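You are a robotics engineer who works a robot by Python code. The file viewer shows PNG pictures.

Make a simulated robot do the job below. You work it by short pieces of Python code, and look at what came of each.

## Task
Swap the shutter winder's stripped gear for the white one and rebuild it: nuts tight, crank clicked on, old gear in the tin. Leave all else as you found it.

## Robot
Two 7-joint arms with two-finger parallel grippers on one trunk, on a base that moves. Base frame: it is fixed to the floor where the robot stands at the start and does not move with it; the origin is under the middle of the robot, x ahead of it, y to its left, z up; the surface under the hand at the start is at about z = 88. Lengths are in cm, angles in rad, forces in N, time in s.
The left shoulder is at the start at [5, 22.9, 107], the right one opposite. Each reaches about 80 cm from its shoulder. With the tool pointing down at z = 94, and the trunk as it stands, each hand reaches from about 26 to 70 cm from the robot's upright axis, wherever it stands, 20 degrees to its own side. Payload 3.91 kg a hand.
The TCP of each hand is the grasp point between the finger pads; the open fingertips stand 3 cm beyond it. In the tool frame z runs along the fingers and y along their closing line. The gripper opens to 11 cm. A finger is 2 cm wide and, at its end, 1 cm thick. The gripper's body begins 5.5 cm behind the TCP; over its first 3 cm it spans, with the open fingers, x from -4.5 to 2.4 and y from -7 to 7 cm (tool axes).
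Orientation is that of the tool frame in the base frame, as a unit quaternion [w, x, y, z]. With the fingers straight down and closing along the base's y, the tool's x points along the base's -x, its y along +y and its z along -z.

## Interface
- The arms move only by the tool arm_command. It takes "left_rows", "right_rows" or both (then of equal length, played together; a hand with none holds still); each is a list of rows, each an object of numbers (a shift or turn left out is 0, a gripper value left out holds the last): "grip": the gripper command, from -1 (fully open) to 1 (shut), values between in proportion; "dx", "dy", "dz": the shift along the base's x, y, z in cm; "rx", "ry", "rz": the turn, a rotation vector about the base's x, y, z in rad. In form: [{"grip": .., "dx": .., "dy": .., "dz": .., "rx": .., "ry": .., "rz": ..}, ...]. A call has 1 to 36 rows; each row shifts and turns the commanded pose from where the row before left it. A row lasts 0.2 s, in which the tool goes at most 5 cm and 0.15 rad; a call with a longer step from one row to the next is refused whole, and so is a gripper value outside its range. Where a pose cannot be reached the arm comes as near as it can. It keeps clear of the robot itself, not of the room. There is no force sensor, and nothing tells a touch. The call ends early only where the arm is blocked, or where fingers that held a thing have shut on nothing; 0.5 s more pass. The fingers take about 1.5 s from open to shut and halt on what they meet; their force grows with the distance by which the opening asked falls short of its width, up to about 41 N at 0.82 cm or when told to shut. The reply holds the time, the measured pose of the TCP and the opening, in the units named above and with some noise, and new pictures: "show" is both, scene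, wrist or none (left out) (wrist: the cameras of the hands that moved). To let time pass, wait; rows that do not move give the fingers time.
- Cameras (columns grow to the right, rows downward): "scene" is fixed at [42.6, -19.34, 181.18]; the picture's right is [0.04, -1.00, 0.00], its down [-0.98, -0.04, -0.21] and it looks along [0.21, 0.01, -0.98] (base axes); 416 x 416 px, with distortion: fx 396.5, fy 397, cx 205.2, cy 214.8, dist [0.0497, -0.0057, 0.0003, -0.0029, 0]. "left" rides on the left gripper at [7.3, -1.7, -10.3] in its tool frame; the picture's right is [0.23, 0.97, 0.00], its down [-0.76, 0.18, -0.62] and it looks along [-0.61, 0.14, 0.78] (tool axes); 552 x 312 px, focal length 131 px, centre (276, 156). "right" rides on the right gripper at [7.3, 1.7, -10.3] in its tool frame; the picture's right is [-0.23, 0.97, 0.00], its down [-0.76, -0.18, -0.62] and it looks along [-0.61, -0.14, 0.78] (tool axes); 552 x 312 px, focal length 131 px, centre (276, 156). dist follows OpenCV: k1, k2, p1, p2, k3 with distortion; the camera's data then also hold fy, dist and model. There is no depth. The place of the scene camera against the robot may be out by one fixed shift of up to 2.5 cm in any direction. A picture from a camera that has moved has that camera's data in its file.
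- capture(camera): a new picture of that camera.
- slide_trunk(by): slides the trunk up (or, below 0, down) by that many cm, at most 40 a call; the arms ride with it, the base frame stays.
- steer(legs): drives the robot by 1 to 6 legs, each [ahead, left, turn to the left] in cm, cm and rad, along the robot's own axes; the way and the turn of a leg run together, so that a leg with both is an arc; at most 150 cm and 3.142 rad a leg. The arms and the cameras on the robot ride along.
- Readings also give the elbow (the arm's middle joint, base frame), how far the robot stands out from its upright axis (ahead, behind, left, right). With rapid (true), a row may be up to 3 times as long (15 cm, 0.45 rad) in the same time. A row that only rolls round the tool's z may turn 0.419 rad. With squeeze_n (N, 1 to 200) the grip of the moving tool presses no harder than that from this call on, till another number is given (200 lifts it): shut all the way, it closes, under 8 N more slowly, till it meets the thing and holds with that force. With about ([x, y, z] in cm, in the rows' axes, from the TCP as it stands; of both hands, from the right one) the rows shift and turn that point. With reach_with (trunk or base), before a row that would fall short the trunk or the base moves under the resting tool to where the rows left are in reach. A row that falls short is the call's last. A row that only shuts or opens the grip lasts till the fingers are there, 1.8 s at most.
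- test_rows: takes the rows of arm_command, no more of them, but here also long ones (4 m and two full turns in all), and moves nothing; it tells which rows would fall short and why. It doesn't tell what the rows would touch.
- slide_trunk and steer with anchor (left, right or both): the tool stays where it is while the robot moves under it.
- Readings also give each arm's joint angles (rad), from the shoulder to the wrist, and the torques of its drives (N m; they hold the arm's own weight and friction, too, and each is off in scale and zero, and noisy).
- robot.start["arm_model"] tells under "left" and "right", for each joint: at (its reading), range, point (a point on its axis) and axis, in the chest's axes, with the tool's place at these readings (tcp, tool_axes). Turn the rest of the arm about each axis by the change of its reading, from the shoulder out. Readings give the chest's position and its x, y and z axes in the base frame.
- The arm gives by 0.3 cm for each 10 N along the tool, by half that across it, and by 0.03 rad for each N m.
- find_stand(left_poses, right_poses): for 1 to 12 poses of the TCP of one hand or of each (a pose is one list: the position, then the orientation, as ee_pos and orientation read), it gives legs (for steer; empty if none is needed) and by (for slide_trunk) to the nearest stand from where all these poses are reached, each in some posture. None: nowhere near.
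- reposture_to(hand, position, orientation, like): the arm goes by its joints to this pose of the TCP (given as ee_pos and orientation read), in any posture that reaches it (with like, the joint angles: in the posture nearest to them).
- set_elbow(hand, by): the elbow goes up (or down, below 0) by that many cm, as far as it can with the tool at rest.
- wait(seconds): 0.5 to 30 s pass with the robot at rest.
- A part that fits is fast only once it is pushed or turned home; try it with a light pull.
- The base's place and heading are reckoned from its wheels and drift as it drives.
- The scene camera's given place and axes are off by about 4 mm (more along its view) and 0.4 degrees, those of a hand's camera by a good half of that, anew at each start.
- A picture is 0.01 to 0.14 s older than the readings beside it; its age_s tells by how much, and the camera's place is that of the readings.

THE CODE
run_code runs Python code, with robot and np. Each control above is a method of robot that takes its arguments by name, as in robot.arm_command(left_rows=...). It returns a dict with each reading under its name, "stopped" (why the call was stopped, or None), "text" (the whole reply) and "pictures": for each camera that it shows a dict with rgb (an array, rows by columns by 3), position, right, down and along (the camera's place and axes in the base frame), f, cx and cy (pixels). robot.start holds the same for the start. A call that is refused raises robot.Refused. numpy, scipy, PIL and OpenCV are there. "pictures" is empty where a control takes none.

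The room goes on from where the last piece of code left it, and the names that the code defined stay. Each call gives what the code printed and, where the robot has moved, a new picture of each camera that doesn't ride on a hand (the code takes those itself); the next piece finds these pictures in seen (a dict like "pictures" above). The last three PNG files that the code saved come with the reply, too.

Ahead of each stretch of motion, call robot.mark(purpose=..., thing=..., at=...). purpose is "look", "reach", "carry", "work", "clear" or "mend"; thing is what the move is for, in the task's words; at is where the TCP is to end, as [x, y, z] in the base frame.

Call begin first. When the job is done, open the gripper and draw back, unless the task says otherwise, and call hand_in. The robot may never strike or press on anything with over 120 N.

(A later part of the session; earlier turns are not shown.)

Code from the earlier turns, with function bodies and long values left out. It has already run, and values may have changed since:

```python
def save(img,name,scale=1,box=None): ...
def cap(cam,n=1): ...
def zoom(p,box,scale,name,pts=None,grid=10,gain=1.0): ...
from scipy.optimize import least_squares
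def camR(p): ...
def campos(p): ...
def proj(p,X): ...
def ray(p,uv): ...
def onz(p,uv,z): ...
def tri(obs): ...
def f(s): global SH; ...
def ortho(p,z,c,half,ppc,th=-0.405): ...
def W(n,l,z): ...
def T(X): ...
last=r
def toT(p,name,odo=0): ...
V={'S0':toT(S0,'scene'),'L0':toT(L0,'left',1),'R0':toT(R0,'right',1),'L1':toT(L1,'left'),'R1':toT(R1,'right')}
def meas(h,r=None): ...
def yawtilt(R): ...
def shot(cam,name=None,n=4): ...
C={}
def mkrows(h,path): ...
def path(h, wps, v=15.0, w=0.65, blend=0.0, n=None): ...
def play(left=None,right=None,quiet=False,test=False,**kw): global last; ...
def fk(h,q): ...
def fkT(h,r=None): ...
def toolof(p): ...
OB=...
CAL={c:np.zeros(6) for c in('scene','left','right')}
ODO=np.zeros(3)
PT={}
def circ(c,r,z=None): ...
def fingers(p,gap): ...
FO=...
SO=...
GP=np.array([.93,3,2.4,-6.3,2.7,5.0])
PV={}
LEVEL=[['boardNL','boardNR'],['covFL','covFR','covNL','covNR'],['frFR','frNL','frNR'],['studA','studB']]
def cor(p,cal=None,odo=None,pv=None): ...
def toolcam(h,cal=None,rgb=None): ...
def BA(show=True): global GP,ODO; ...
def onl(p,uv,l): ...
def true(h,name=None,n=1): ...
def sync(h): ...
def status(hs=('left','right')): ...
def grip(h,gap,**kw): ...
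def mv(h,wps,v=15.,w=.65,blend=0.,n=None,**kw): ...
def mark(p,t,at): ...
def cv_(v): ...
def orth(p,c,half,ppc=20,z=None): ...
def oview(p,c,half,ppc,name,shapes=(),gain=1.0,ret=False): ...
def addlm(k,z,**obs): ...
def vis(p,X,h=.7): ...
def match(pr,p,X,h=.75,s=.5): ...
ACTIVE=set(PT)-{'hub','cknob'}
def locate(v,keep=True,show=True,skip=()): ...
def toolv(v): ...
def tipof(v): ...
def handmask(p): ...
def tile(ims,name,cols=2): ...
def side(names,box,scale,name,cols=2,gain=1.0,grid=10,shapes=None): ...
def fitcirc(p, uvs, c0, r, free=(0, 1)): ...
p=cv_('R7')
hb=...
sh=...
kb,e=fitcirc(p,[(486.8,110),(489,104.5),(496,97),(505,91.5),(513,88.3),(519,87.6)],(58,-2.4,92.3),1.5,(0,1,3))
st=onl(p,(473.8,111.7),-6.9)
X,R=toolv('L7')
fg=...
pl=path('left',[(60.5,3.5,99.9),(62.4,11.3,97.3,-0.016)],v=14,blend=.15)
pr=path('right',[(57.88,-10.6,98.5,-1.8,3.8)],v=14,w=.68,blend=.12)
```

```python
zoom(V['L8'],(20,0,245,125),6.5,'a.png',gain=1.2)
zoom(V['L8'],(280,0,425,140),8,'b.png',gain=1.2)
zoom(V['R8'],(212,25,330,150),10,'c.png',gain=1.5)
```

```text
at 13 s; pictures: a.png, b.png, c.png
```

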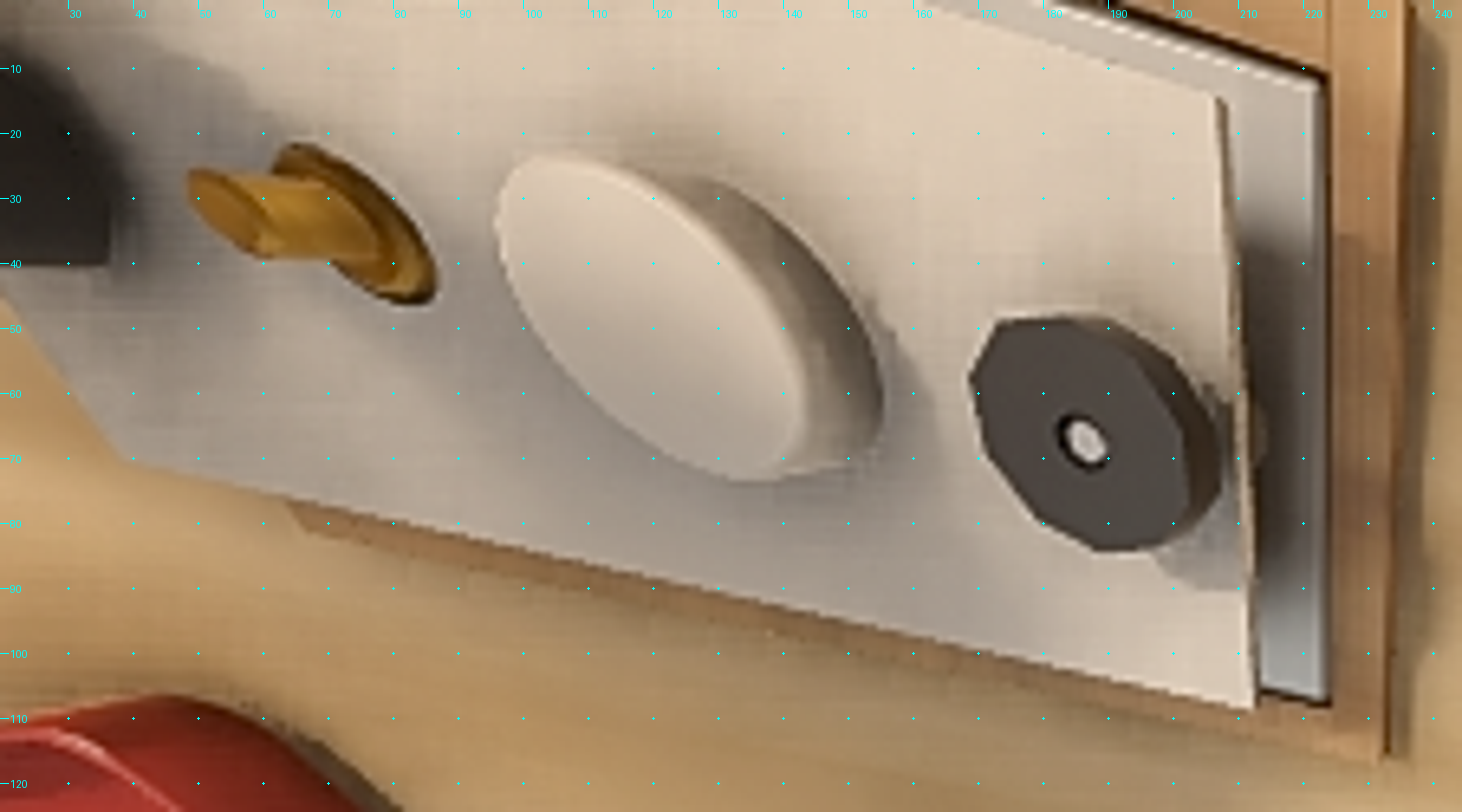

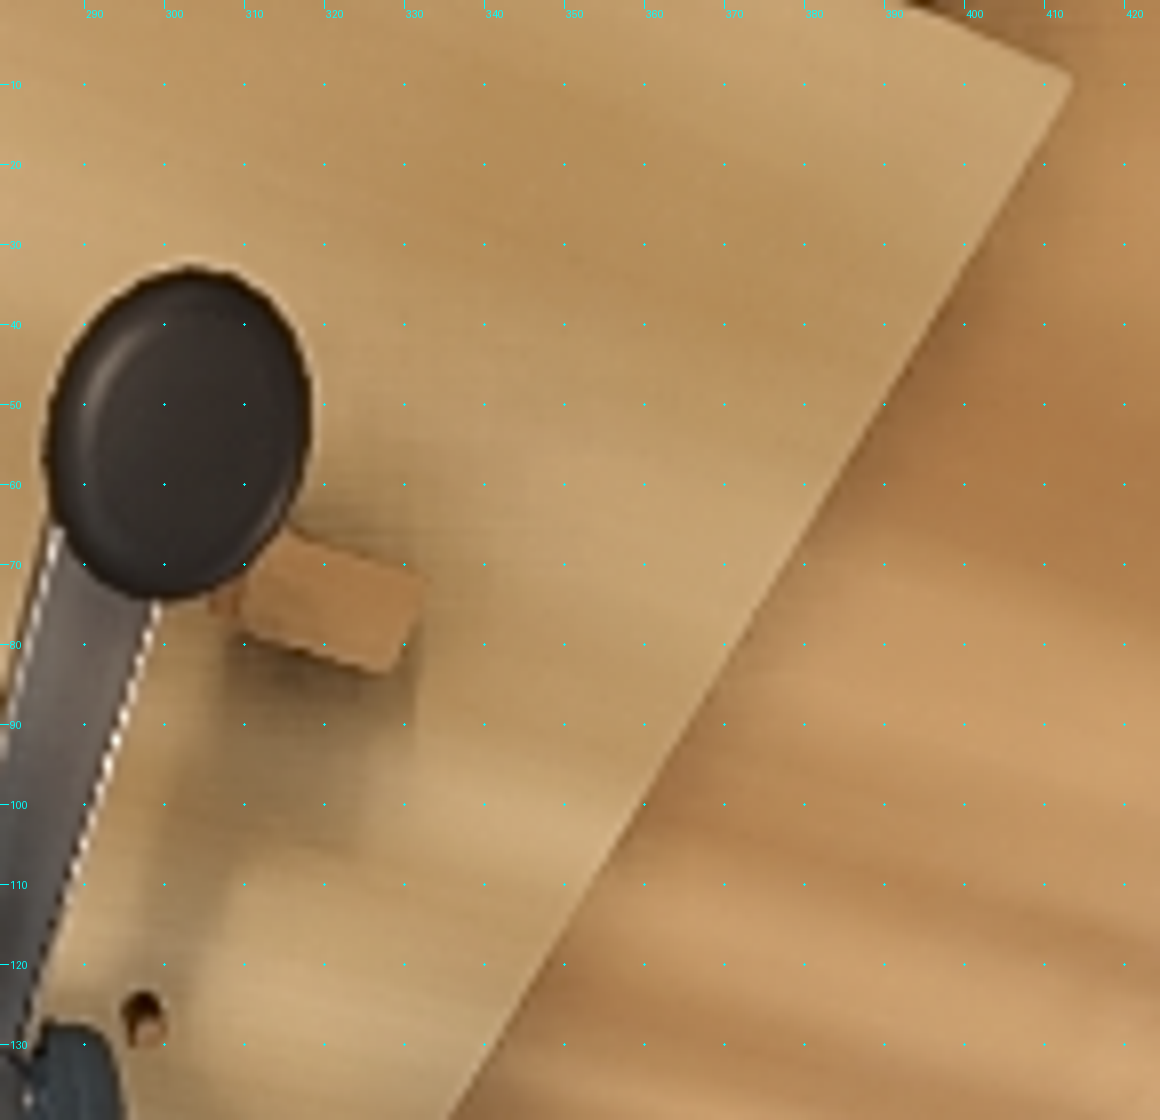

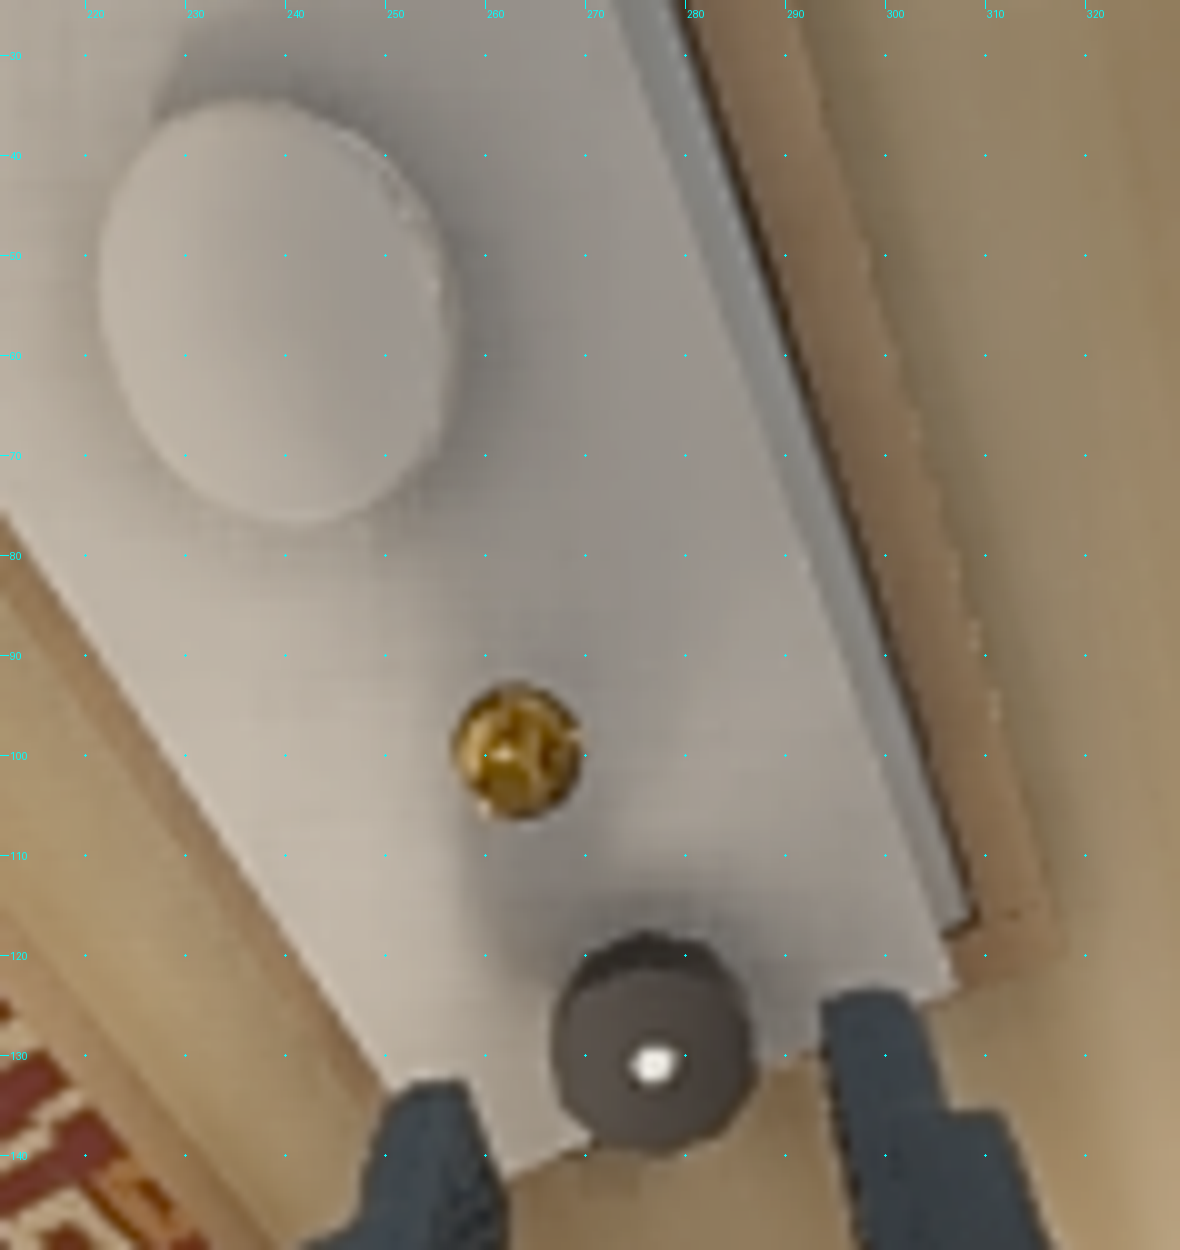

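```python
OB['L8']=dict(studA=(186.2,67.3),knob=(119.4,48.3),covNL=(206.2,14.2),covFL=(212.2,108.6),covFR=(37.8,69.6),frFR=(66.5,81.2),inNL=(224,10.8),boardNL=(413.7,9.3),peg=(297.8,128.4),block=(320.8,74.5),hole=(74,33.9),shaft=(55,31.8))
OB['R8']=dict(studB=(276.8,130.8),knob=(238.5,55.6),covFR=(307.4,123),frFR=(318.8,119.6),hole=(263.2,99.6))
OB['R2'].update(hole=(463.8,108.5),shaft=(473.8,111.7))
for k in('R7','L3','L4'): OB.pop(k,None)
RAD=dict(knob=1.5,hub=.9,cknob=1.,hole=.75)
V['L2']['C']=np.array([57.372,-7.192,100.022,-.004]);V['L1']['C']=V['L2']['C']+[3.753,10.362,8.04,-.016]
V['R2']['C']=np.array([53.962,-31.141,99.404,-.002]);V['R1']['C']=V['R2']['C']+[-2.74,-9.64,2.23,-.016]
V['L7']['C']=np.array([57.8,-6.87,99.9,-.004]);V['L8']['C']=C['left'][:4].copy();V['R8']['C']=C['right'][:4].copy()
def shot(cam,name=None,n=4):
    p=toT(cap(cam,n),cam)
    if cam!='scene': p['tcp'],p['R']=meas(cam); p['gap']=last[cam+'_finger_gap']; p['C']=C[cam][:4].copy()
    if name: V[name]=p
    return p
_a=np.linspace(0,2*np.pi,48,endpoint=False);_U=np.stack([np.cos(_a),np.sin(_a),0*_a],1)
def pobs(p,ks,X):
    uv=proj(p,[X[k] for k in ks])
    for i,k in enumerate(ks):
        if k in RAD: c=proj(p,X[k]+RAD[k]*_U);uv[i]=(c.max(0)+c.min(0))/2
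    return uv
COFF={'left':np.zeros(4),'right':np.zeros(4)}
LEVEL[1].append('hole')
def BA(show=True,tipsd=.2):
    global ODO,GP
    names=sorted({k for o in OB.values() for k in o}); names=[k for k in names if sum(k in o for o in OB.values())>1]
    X0=[PT[k] if k in PT else tri([(cor(V[v]),o[k]) for v,o in OB.items() if k in o])[0] for k in names]
    cams=['scene','left','right'];vs=list(OB);o0=35+6*len(vs)
    def res(x,det=False):
        cal=dict(zip(cams,x[:18].reshape(3,6)));odo=x[18:21];gp=x[21:27];co=dict(left=x[27:31],right=x[31:35]);pv=x[35:o0].reshape(-1,6);X=dict(zip(names,x[o0:].reshape(-1,3)));out=[]
        tcs={h:toolcam(h,cal[h]) for h in('left','right')}
        for i,(v,o) in enumerate(OB.items()):
            h=V[v]['cam'];p=cor(V[v],cal[h],odo,pv[i]);ks=[k for k in o if k in X]
            e=pobs(p,ks,X)-np.array([o[k] for k in ks]);out.append(e.ravel()/0.3);ec=None
            if 'C' in V[v]:
                R=camR(p).T@camR(tcs[h]);Y=p['position']-R@tcs[h]['position'];y,t=yawtilt(R)
                ec=np.r_[Y,y]-V[v]['C']-co[h];ec[3]=(ec[3]+np.pi)%(2*np.pi)-np.pi
                out+=[ec/[.07,.07,.07,.004],t/.004,(Y-V[v]['tcp'])/.11]
            if det: print(v,'rms %.2f'%np.sqrt((e**2).mean()),pv[i][:3],pv[i][3:]*57.3,'cmd',ec,{k:np.round(a,1).tolist() for k,a in zip(ks,e) if abs(a).max()>.6})
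        for h in('left','right'):
            p=tcs[h]
            e=proj(p,[(a*gp[0],b*g/2,gp[1]) for g,a,b,_ in FO[h]])-[u[3] for u in FO[h]]
            e2=proj(p,[(gp[2],y,gp[3]) for y in(-gp[5],-gp[4],gp[4],gp[5])])-SO[h]
            out+=[e.ravel()/.3,e2.ravel()/.25]
            if det: print(h,'fingers rms %.2f screws %.2f'%(np.sqrt((e**2).mean()),np.sqrt((e2**2).mean())))
        for g in LEVEL:
            z=np.array([X[k][2] for k in g]);out.append((z-z.mean())/.03)
        out+=[cal['scene']/([1.5]*3+[.007]*3),cal['left']/([.22]*3+[.004]*3),cal['right']/([.22]*3+[.004]*3),odo/[.7,.7,.02],[(gp[1]-3)/tipsd],(pv/([.08]*3+[.002]*3)).ravel()]
        return np.concatenate(out)
    r=least_squares(res,np.r_[np.concatenate([CAL[c] for c in cams]),ODO,GP,COFF['left'],COFF['right'],np.ravel([PV.get(v,np.zeros(6)) for v in vs]),np.ravel(X0)],loss='soft_l1',f_scale=2,x_scale='jac',max_nfev=12)
    x=r.x;sd=np.sqrt(np.diag(np.linalg.inv(r.jac.T@r.jac)))
    for i,c in enumerate(cams): CAL[c]=x[6*i:6*i+6]
    ODO=x[18:21];GP=x[21:27];COFF.update(left=x[27:31],right=x[31:35]);PV.update(zip(vs,x[35:o0].reshape(-1,6)));PT.update(zip(names,x[o0:].reshape(-1,3)))
    if show:
        res(x,True)
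        for i,c in enumerate(cams): print(c,CAL[c][:3],CAL[c][3:]*57.3,sd[6*i:6*i+3])
        print('odo',ODO,'gp',GP,sd[22],COFF)
        for i,k in enumerate(names): print(k,PT[k],sd[o0+3*i:o0+3+3*i])
import time;t0=time.time();BA();print(time.time()-t0)
print(tipof('L8'),tipof('R8'))
tile([oview(cv_(v),PT[k],2,150,None,[circ(PT[k],1.25)],gain=1.6,ret=True) for v,k in(('R8','studB'),('L7','studB'),('L8','studA'),('R8','shaft'))],'a.png')
```

```text
S0 rms 0.35 [-0.002  0.001 -0.002] [-0.003  0.013 -0.037] cmd None {'covNL': [0.8, 0.1], 'covFR': [-0.8, 0.1], 'covFL': [0.7, 0.1]}
L0 rms 0.26 [-0.029  0.005 -0.032] [-0.033  0.014  0.012] cmd None {}
R0 rms 0.33 [0.035 0.001 0.008] [-0.038 -0.053 -0.061] cmd None {'covNL': [-0.4, -0.6]}
L1 rms 0.21 [-0.004  0.046  0.009] [ 0.007  0.109 -0.05 ] cmd [-0.051 -0.001 -0.     0.001] {}
R1 rms 0.17 [-0.022 -0.015  0.09 ] [0.011 0.011 0.047] cmd [-0.031 -0.016  0.045  0.002] {}
L2 rms 0.18 [-0.055 -0.009  0.058] [-0.015  0.049  0.042] cmd [ 0.106  0.012 -0.004 -0.002] {}
R2 rms 0.22 [ 0.117  0.015 -0.064] [-0.052 -0.039 -0.014] cmd [-0.029 -0.017  0.012 -0.002] {'frFR': [-0.2, 0.8]}
L7 rms 0.25 [-0.141 -0.018  0.005] [-0.012  0.011  0.034] cmd [-0.002  0.029  0.038 -0.001] {'covFR': [-0.8, -0.1]}
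L8 rms 0.21 [ 0.015  0.011 -0.059] [-0.031  0.029  0.091] cmd [-0.035 -0.042 -0.033  0.002] {'covFR': [0.0, 0.7]}
R8 rms 0.23 [-0.019 -0.243 -0.029] [-0.099  0.054 -0.02 ] cmd [ 0.065  0.034 -0.059 -0.   ] {}
left fingers rms 0.33 screws 0.10
right fingers rms 0.32 screws 0.05
scene [-0.652  0.412 -0.554] [-0.04   0.156 -0.547] [0.503 0.475 0.288]
left [0.192 0.255 0.375] [-0.198  0.083  0.081] [0.022 0.088 0.108]
right [-0.15  -0.054 -0.025] [-0.258  0.119  0.046] [0.023 0.089 0.108]
odo [ 0.35   0.122 -0.008] gp [ 0.934  2.921  2.208 -6.243  2.53   4.61 ] 0.13587222720790423 {'left': array([-0.061, -0.077, -0.048,  0.002]), 'right': array([0.012, 0.147, 0.04 , 0.002])}
block [56.22  15.019 90.774] [0.05  0.073 0.164]
boardNL [49.448 21.916 88.994] [0.057 0.085 0.157]
boardNR [ 48.552 -39.717  88.995] [0.057 0.064 0.161]
cknob [50.543 -6.912 97.759] [0.039 0.06  0.394]
covFL [61.876  3.933 92.422] [0.048 0.044 0.145]
covFR [ 61.656 -12.068  92.443] [0.041 0.04  0.144]
covNL [54.282  4.027 92.42 ] [0.039 0.041 0.144]
covNR [ 54.041 -12.007  92.362] [0.039 0.042 0.144]
frFR [ 63.378 -13.658  89.748] [0.047 0.043 0.145]
frNL [52.509  5.597 89.719] [0.047 0.053 0.147]
frNR [ 52.319 -13.482  89.721] [0.04  0.04  0.144]
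gear [72.923 10.685 90.977] [0.091 0.088 0.177]
hole [57.904 -6.877 92.432] [0.04  0.042 0.144]
hub [57.718 -6.943 95.185] [0.046 0.044 0.153]
inNL [53.513  4.602 89.766] [0.043 0.044 0.151]
inNR [ 53.317 -12.558  89.781] [0.042 0.042 0.149]
knob [57.972 -2.411 93.76 ] [0.039 0.039 0.145]
peg [63.218 14.848 90.055] [0.07  0.08  0.171]
shaft [57.864 -6.925 93.595] [0.04  0.045 0.144]
studA [58.048  2.571 93.86 ] [0.039 0.039 0.143]
studB [ 57.86  -10.621  93.868] [0.038 0.039 0.143]
3.0101866722106934
[62.304 11.19  97.219 -0.013] [ 57.957 -10.42   98.481  -1.799]
at 13 s; pictures: a.png
```

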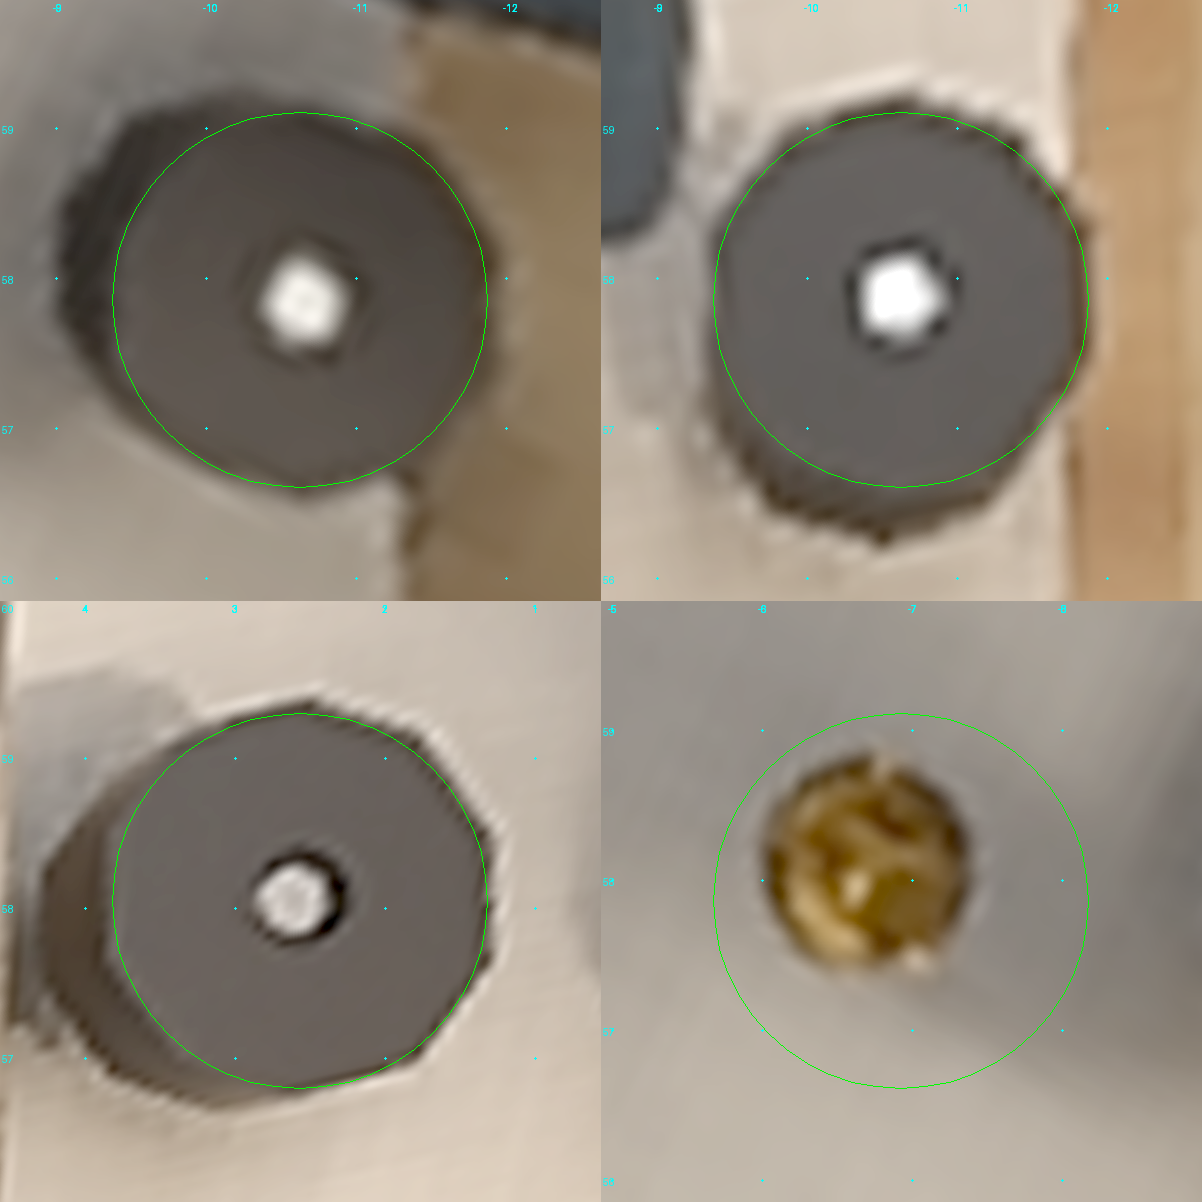

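```python
def locate(v,keep=False,show=True,skip=(),extra=None):
    p=cor(V[v]);ob={}
    for k in sorted(ACTIVE-set(skip)):
        X=PT[k];hh=RAD.get(k,.45)+.3
        if not vis(p,X,hh-.05): continue
        d=X-p['position'];d/=np.linalg.norm(d);c=[]
        for u in OB:
            if u==v or k not in OB[u] or V[u]['cam']=='scene': continue
            q=cv_(u);e=X-q['position']
            if vis(q,X,hh-.05): c.append((np.arccos(min(1,e@d/np.linalg.norm(e)))+.008*np.linalg.norm(e),u))
        got=[]
        for _,u in sorted(c)[:3]:
            q=cv_(u);Y,sc=match(q,p,X,hh)
            if sc>.85: got.append((proj(p,Y),1/(1.01-sc)**2))
        if got: ob[k]=tuple(np.average([g[0] for g in got],0,[g[1] for g in got])+pobs(p,[k],PT)[0]-proj(p,X))
    if extra: ob.update(extra)
    ks=list(ob);h=V[v]['cam'];tc=toolcam(h)
    def res(x):
        q=cor(V[v],pv=x);R=camR(q).T@camR(tc);Y=q['position']-R@tc['position']
        e=(pobs(q,ks,PT)-[ob[k] for k in ks]).ravel()/.3 if ks else []
        return np.r_[e,x/([.09]*3+[.002]*3),(Y-V[v]['tcp'])/.11]
    r=least_squares(res,np.zeros(6),loss='soft_l1',f_scale=2,x_scale=[.1]*3+[.003]*3)
    r=least_squares(res,r.x,loss='cauchy',f_scale=2.5,x_scale=[.1]*3+[.003]*3);PV[v]=r.x
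    e=res(r.x)[:-9].reshape(-1,2)*.3
    if keep: OB.setdefault(v,{}).update({k:ob[k] for k,a in zip(ks,e) if np.hypot(*a)<.9})
    t=tipof(v)
    if show: print(v,len(ks),'lm',{k:np.round(a,1).tolist() for k,a in zip(ks,e) if abs(a).max()>.6},'pv',r.x[:3],'-> tip',t,'tip-cmd',t-V[v].get('C',t))
    return t
ACTIVE|={'hole'}
mark('carry','crank',(63.05,14.85,93.6))
mv('left',[(63.14,14.95,95.6,-0.022),(None,None,93.7)],v=[8,2],blend=.1)
shot('left','L9');locate('L9')
side(['L8','L9'],(200,10,370,170),4.3,'a.png')
```

```text
left cmd [63.14  14.95  93.7   -0.022  0.   ] true [63.113 14.943 93.637 -0.021] err [-0.027 -0.007 -0.063  0.001] tilt [-0.002  0.002] gap 1.87 
   q [1.696, 0.48, -1.557, 1.641, -1.454, 1.637, -1.979] tau [13.23, -1.12, 6.1, -0.8, 0.02, 0.0, 0.05]
t 15.5 stopped None
L9 0 lm {} pv [-0.011  0.017 -0.023] -> tip [63.115 14.931 93.667 -0.021] tip-cmd [-0.025 -0.019 -0.033  0.001]
at 16 s; pictures: scene, a.png
```

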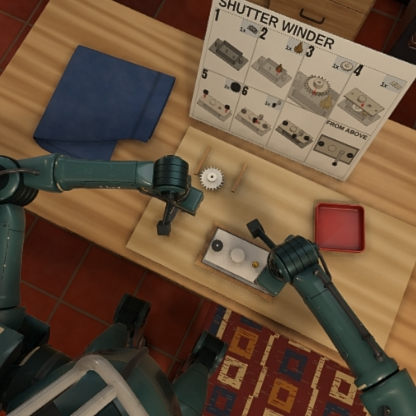

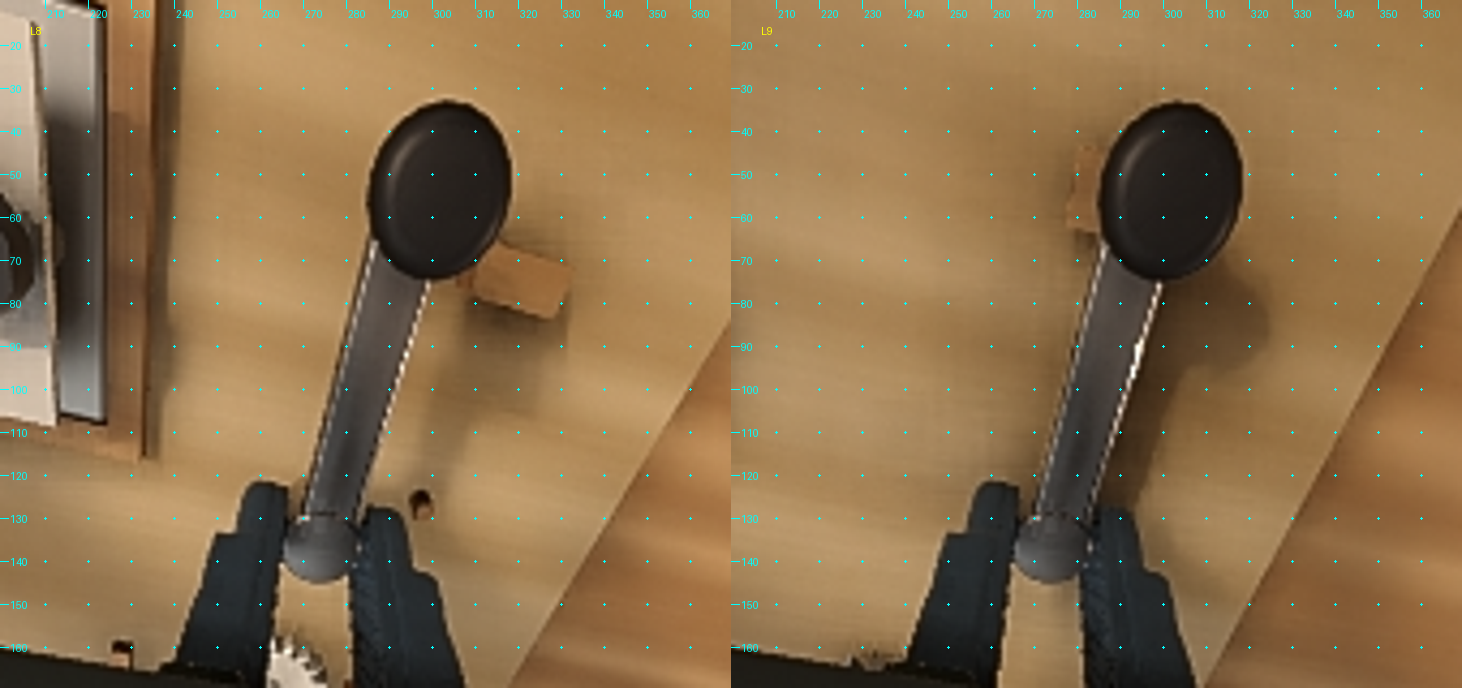

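```python
mark('clear','crank',(57,22,99))
q=C['left'].copy();q[2]=93.6;q2=q.copy();q2[4]=3.6
play(left=[q,q2],quiet=True)
shot('left','L10')
mark('reach','right nut',(57.86,-10.62,95.75))
pl=path('left',[(None,None,97.5),(61,20,99,0),(57,22,99,0,4.4)],v=[8,12,12],blend=.12)
pr=path('right',[(57.8,-10.79,97.5,-1.905,3.4),(None,None,95.75)],v=3,blend=.1)
play(pl,pr)
shot('left','L11');shot('right','R11',6);locate('L11',keep=True,skip=('peg','block'));locate('R11')
side(['L9','L10'],(200,10,370,170),4.3,'a.png')
zoom(V['L11'],(0,0,350,190),4,'b.png')
zoom(V['R11'],(200,10,350,170),8,'c.png',[proj(cv_('R11'),circ(PT['studB'],1.3,94))],gain=1.5)
```

```text
left cmd [57.  22.  99.   0.   4.4] true [56.837 21.966 98.955 -0.001] err [-0.163 -0.034 -0.045 -0.001] tilt [ 0.005 -0.001] gap 4.37 
   q [1.801, 0.756, -1.482, 1.946, -1.326, 1.733, -1.906] tau [12.14, -1.12, 5.98, -1.76, 0.17, 0.12, 0.02]
right cmd [ 57.8   -10.79   95.75   -1.905   3.4  ] true [ 57.868 -10.637  95.744  -1.901] err [ 0.068  0.153 -0.006  0.004] tilt [-0.001 -0.003] gap 3.54 
   q [-0.78, 2.541, 0.833, 1.923, 2.126, -1.197, 2.855] tau [13.4, 1.78, 7.43, -3.32, 0.02, 0.01, -0.01]
t 18.5 stopped None
L11 2 lm {} pv [-0.048  0.041 -0.03 ] -> tip [56.868 21.907 99.006 -0.001] tip-cmd [-0.132 -0.093  0.006 -0.001]
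R11 3 lm {} pv [0.02  0.007 0.038] -> tip [ 57.869 -10.671  95.718  -1.9  ] tip-cmd [ 0.069  0.119 -0.032  0.005]
at 19 s; pictures: scene, a.png, b.png, c.png
```

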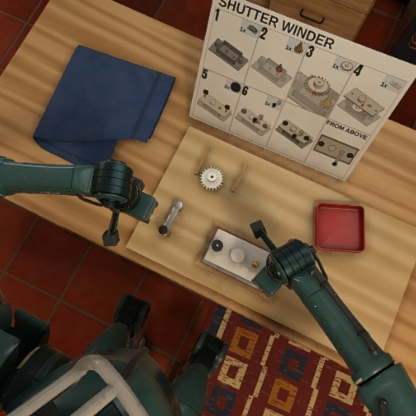

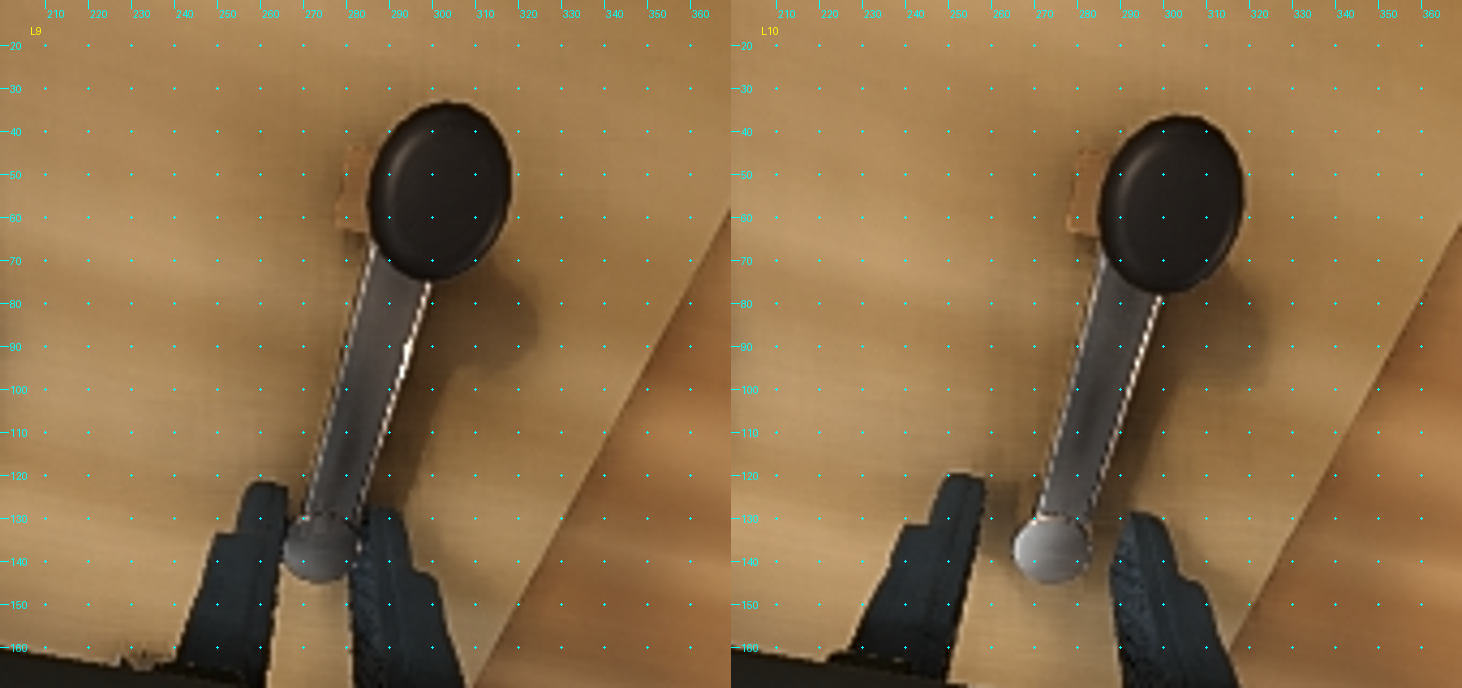

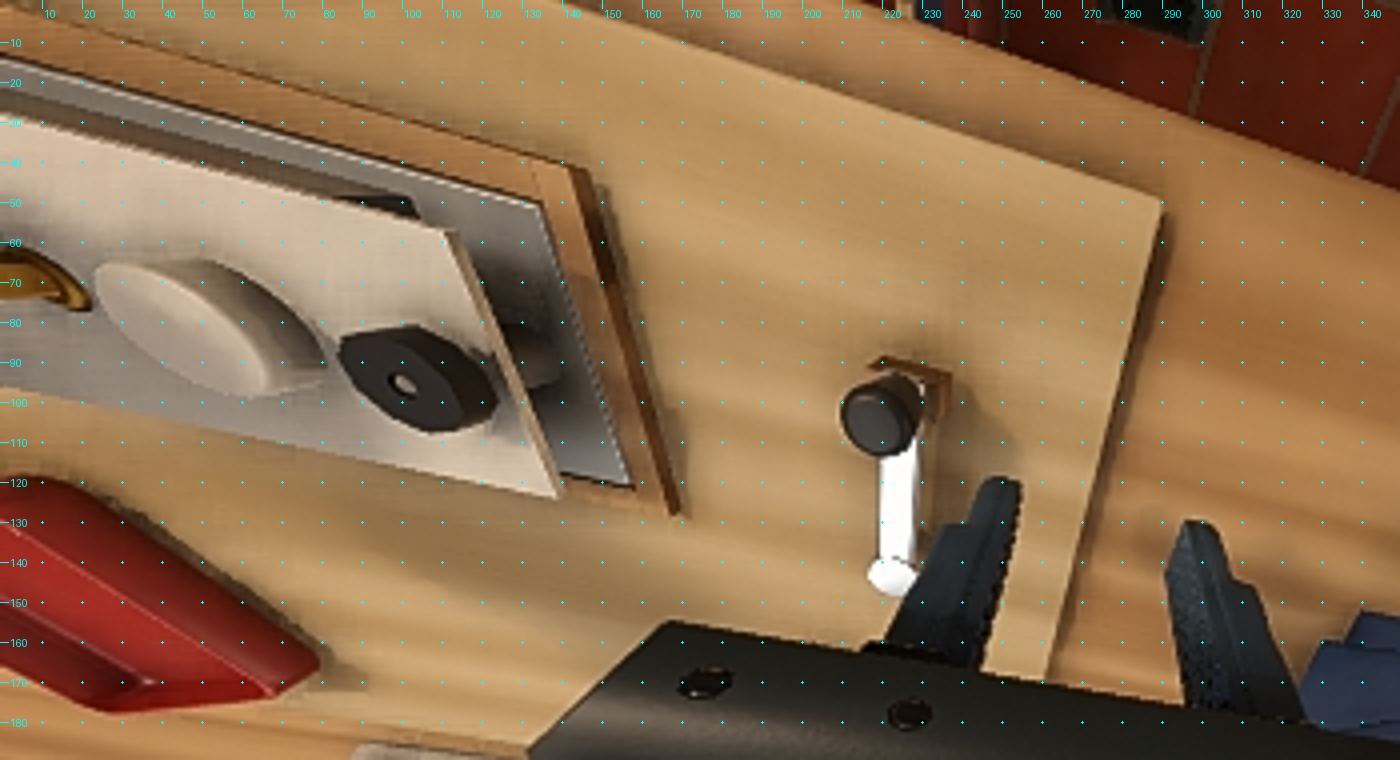

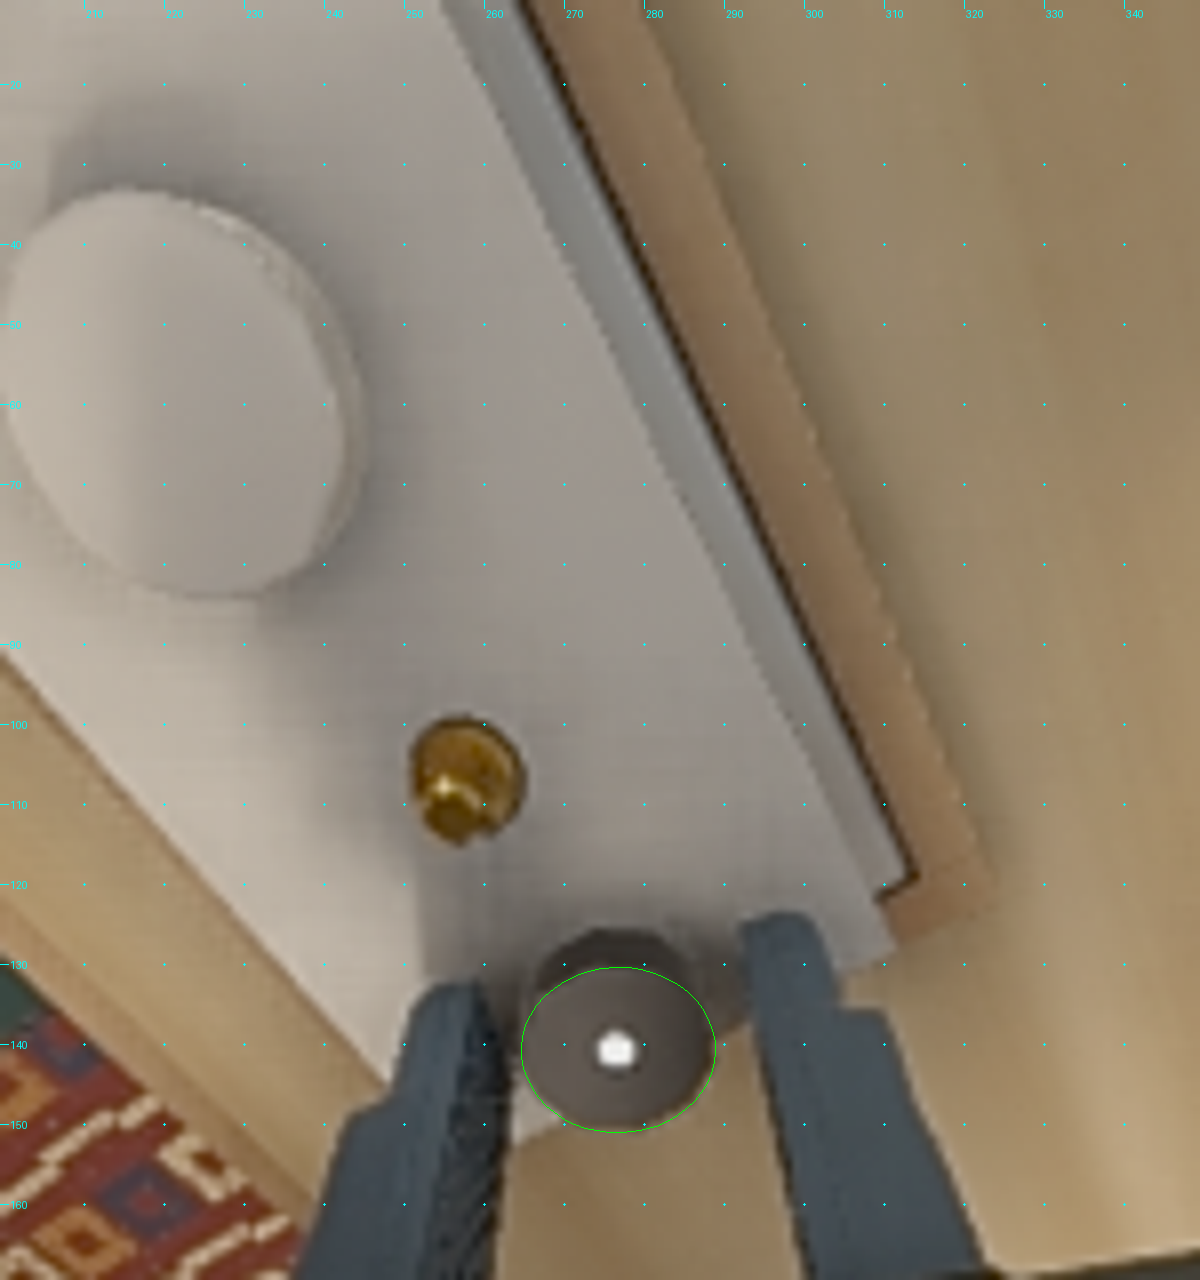

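```python
def rollpath(h,to,step=.38):
    d=to-C[h][3];N=int(np.ceil(abs(d)/step))+1
    w=np.ones(N);w[0]=w[-1]=.5;s=np.cumsum(w)/w.sum()
    out=np.tile(C[h],(N,1));out[:,3]+=d*s;return out
def roll(h,to,step=.38,**kw): play(**{h:rollpath(h,to,step)},**kw)
OB['L11']=dict(studA=(100.2,95.3),covNL=(110.7,56.6),covFL=(138.8,124.3),frNL=(141.6,41),inNL=(134.8,50),boardNL=(289.6,50.3),knob=(45,81.5))
OB['R11']=dict(studB=(276.5,140.7),knob=(221,58.6),hole=(257.9,106.8),shaft=(256.3,111.7),covFR=(311.8,128.5),frFR=(324.4,122.8))
mark('work','right nut',(57.86,-10.62,95.75))
q=C['right'].copy();q[1]+=.04;q2=q.copy();q2[4]=0
play(right=[q,q2])
shot('right','R12')
play(right=rollpath('right',3.75),test=True)
roll('right',-1.905+np.pi,.3)
shot('right','R13');locate('R12');locate('R13',skip=['studB'])
side(['R12','R13'],(200,40,360,180),4.6,'a.png',gain=1.5)
zoom(V['R13'],(100,0,450,200),4,'b.png',[proj(cv_('R13'),PT[k]) for k in ACTIVE])
```

```text
right cmd [ 57.8   -10.75   95.75   -1.905   0.   ] true [ 57.843 -10.628  95.746  -1.901] err [ 0.043  0.122 -0.004  0.004] tilt [-0.002 -0.003] gap 2.58 
   q [-0.78, 2.541, 0.833, 1.923, 2.128, -1.197, 2.855] tau [13.94, 1.64, 7.22, -3.07, -0.06, 0.02, -0.02]
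t 19.2 stopped None
every row is in reach
right cmd [ 57.8   -10.75   95.75    1.237   0.   ] true [ 57.793 -10.414  95.774   1.243] err [-0.007  0.336  0.024  0.007] tilt [0.003 0.002] gap 2.58 
   q [-0.981, 2.428, 1.1, 1.929, 1.962, -1.368, -0.188] tau [12.07, 0.81, 6.88, -2.15, 0.08, -0.55, -0.1]
t 22.0 stopped None
R12 5 lm {} pv [0.012 0.006 0.034] -> tip [ 57.838 -10.656  95.724  -1.901] tip-cmd [ 0.038  0.094 -0.026  0.004]
R13 1 lm {} pv [ 0.063 -0.097 -0.028] -> tip [ 57.673 -10.462  95.729   1.243] tip-cmd [-0.127  0.288 -0.021  0.007]
at 22 s; pictures: scene, a.png, b.png
```

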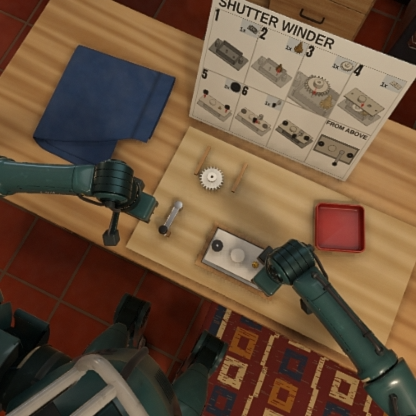

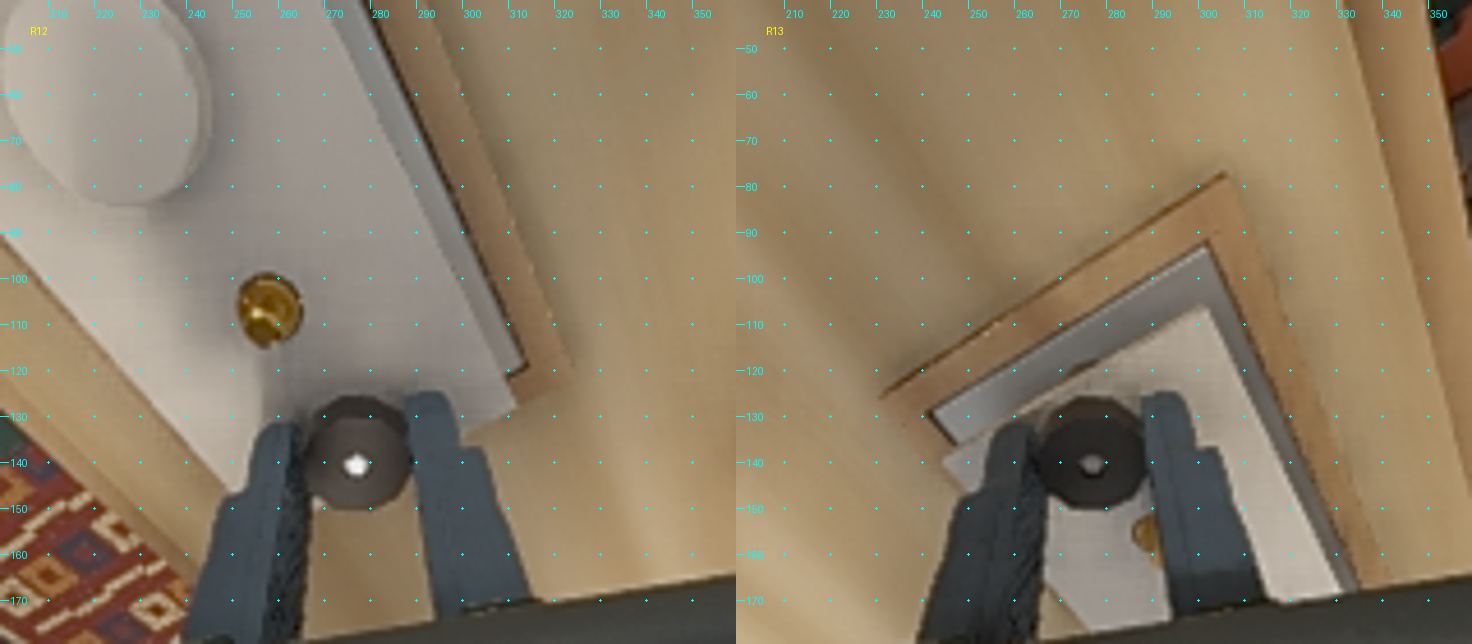

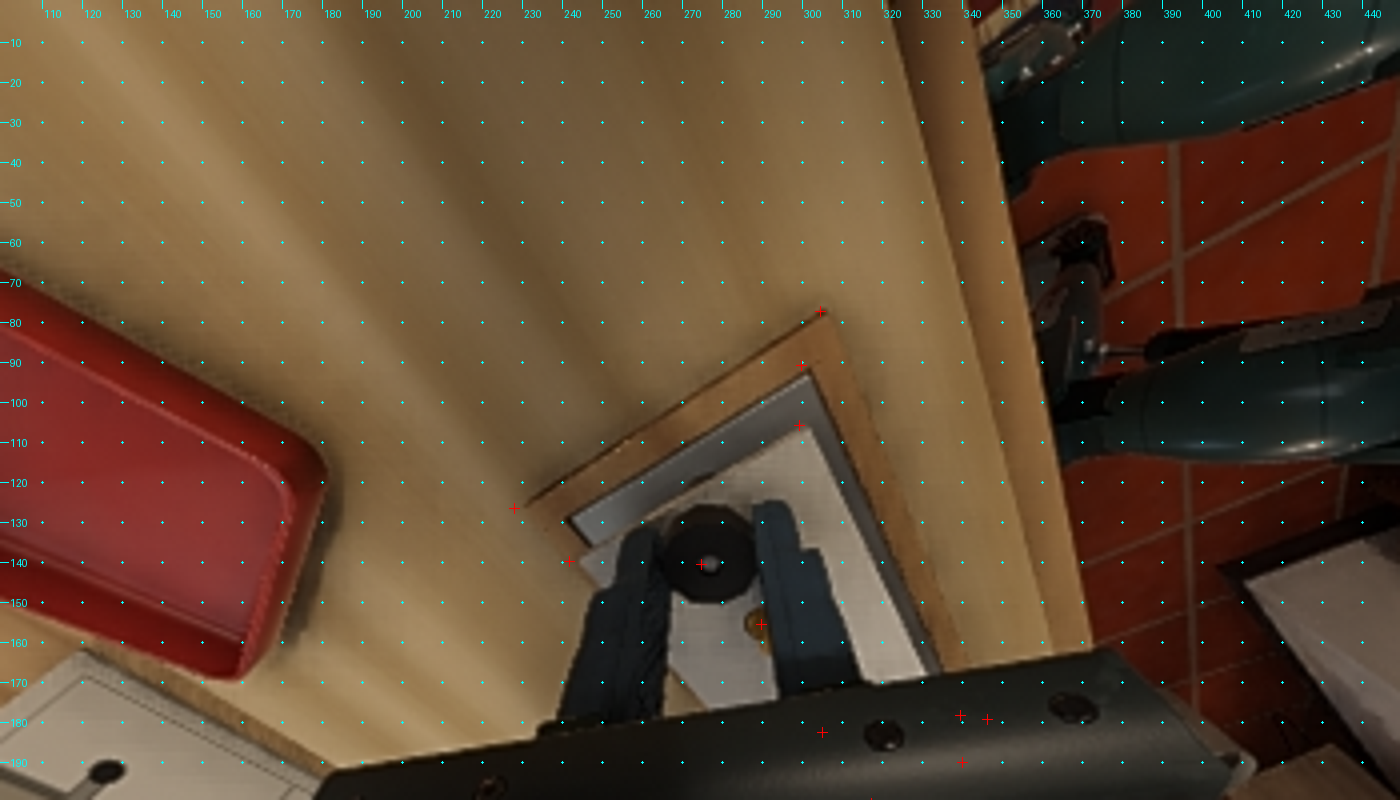

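```python
shot('left','L13')
roll('right',-1.905+9*np.pi/5,.38)
shot('right','R14');shot('left','L14')
side(['R12','R13','R14'],(258,120,296,156),12,'a.png',cols=3,gain=1.8)
side(['L11','L13','L14'],(70,30,180,135),4.5,'b.png',cols=3)
side(['R13','R14'],(200,50,360,190),4.7,'c.png',gain=1.4)
```

```text
right cmd [ 57.8  -10.75  95.75   3.75   0.  ] true [ 57.6   -10.721  95.917   3.756] err [-0.2    0.029  0.167  0.006] tilt [-0.004 -0.002] gap 2.58 
   q [-0.993, 2.423, 1.115, 1.925, 1.958, -1.388, -2.698] tau [12.65, 1.61, 7.46, -1.92, -0.07, -0.01, -0.12]
t 24.1 stopped None
at 24 s; pictures: scene, a.png, b.png, c.png
```

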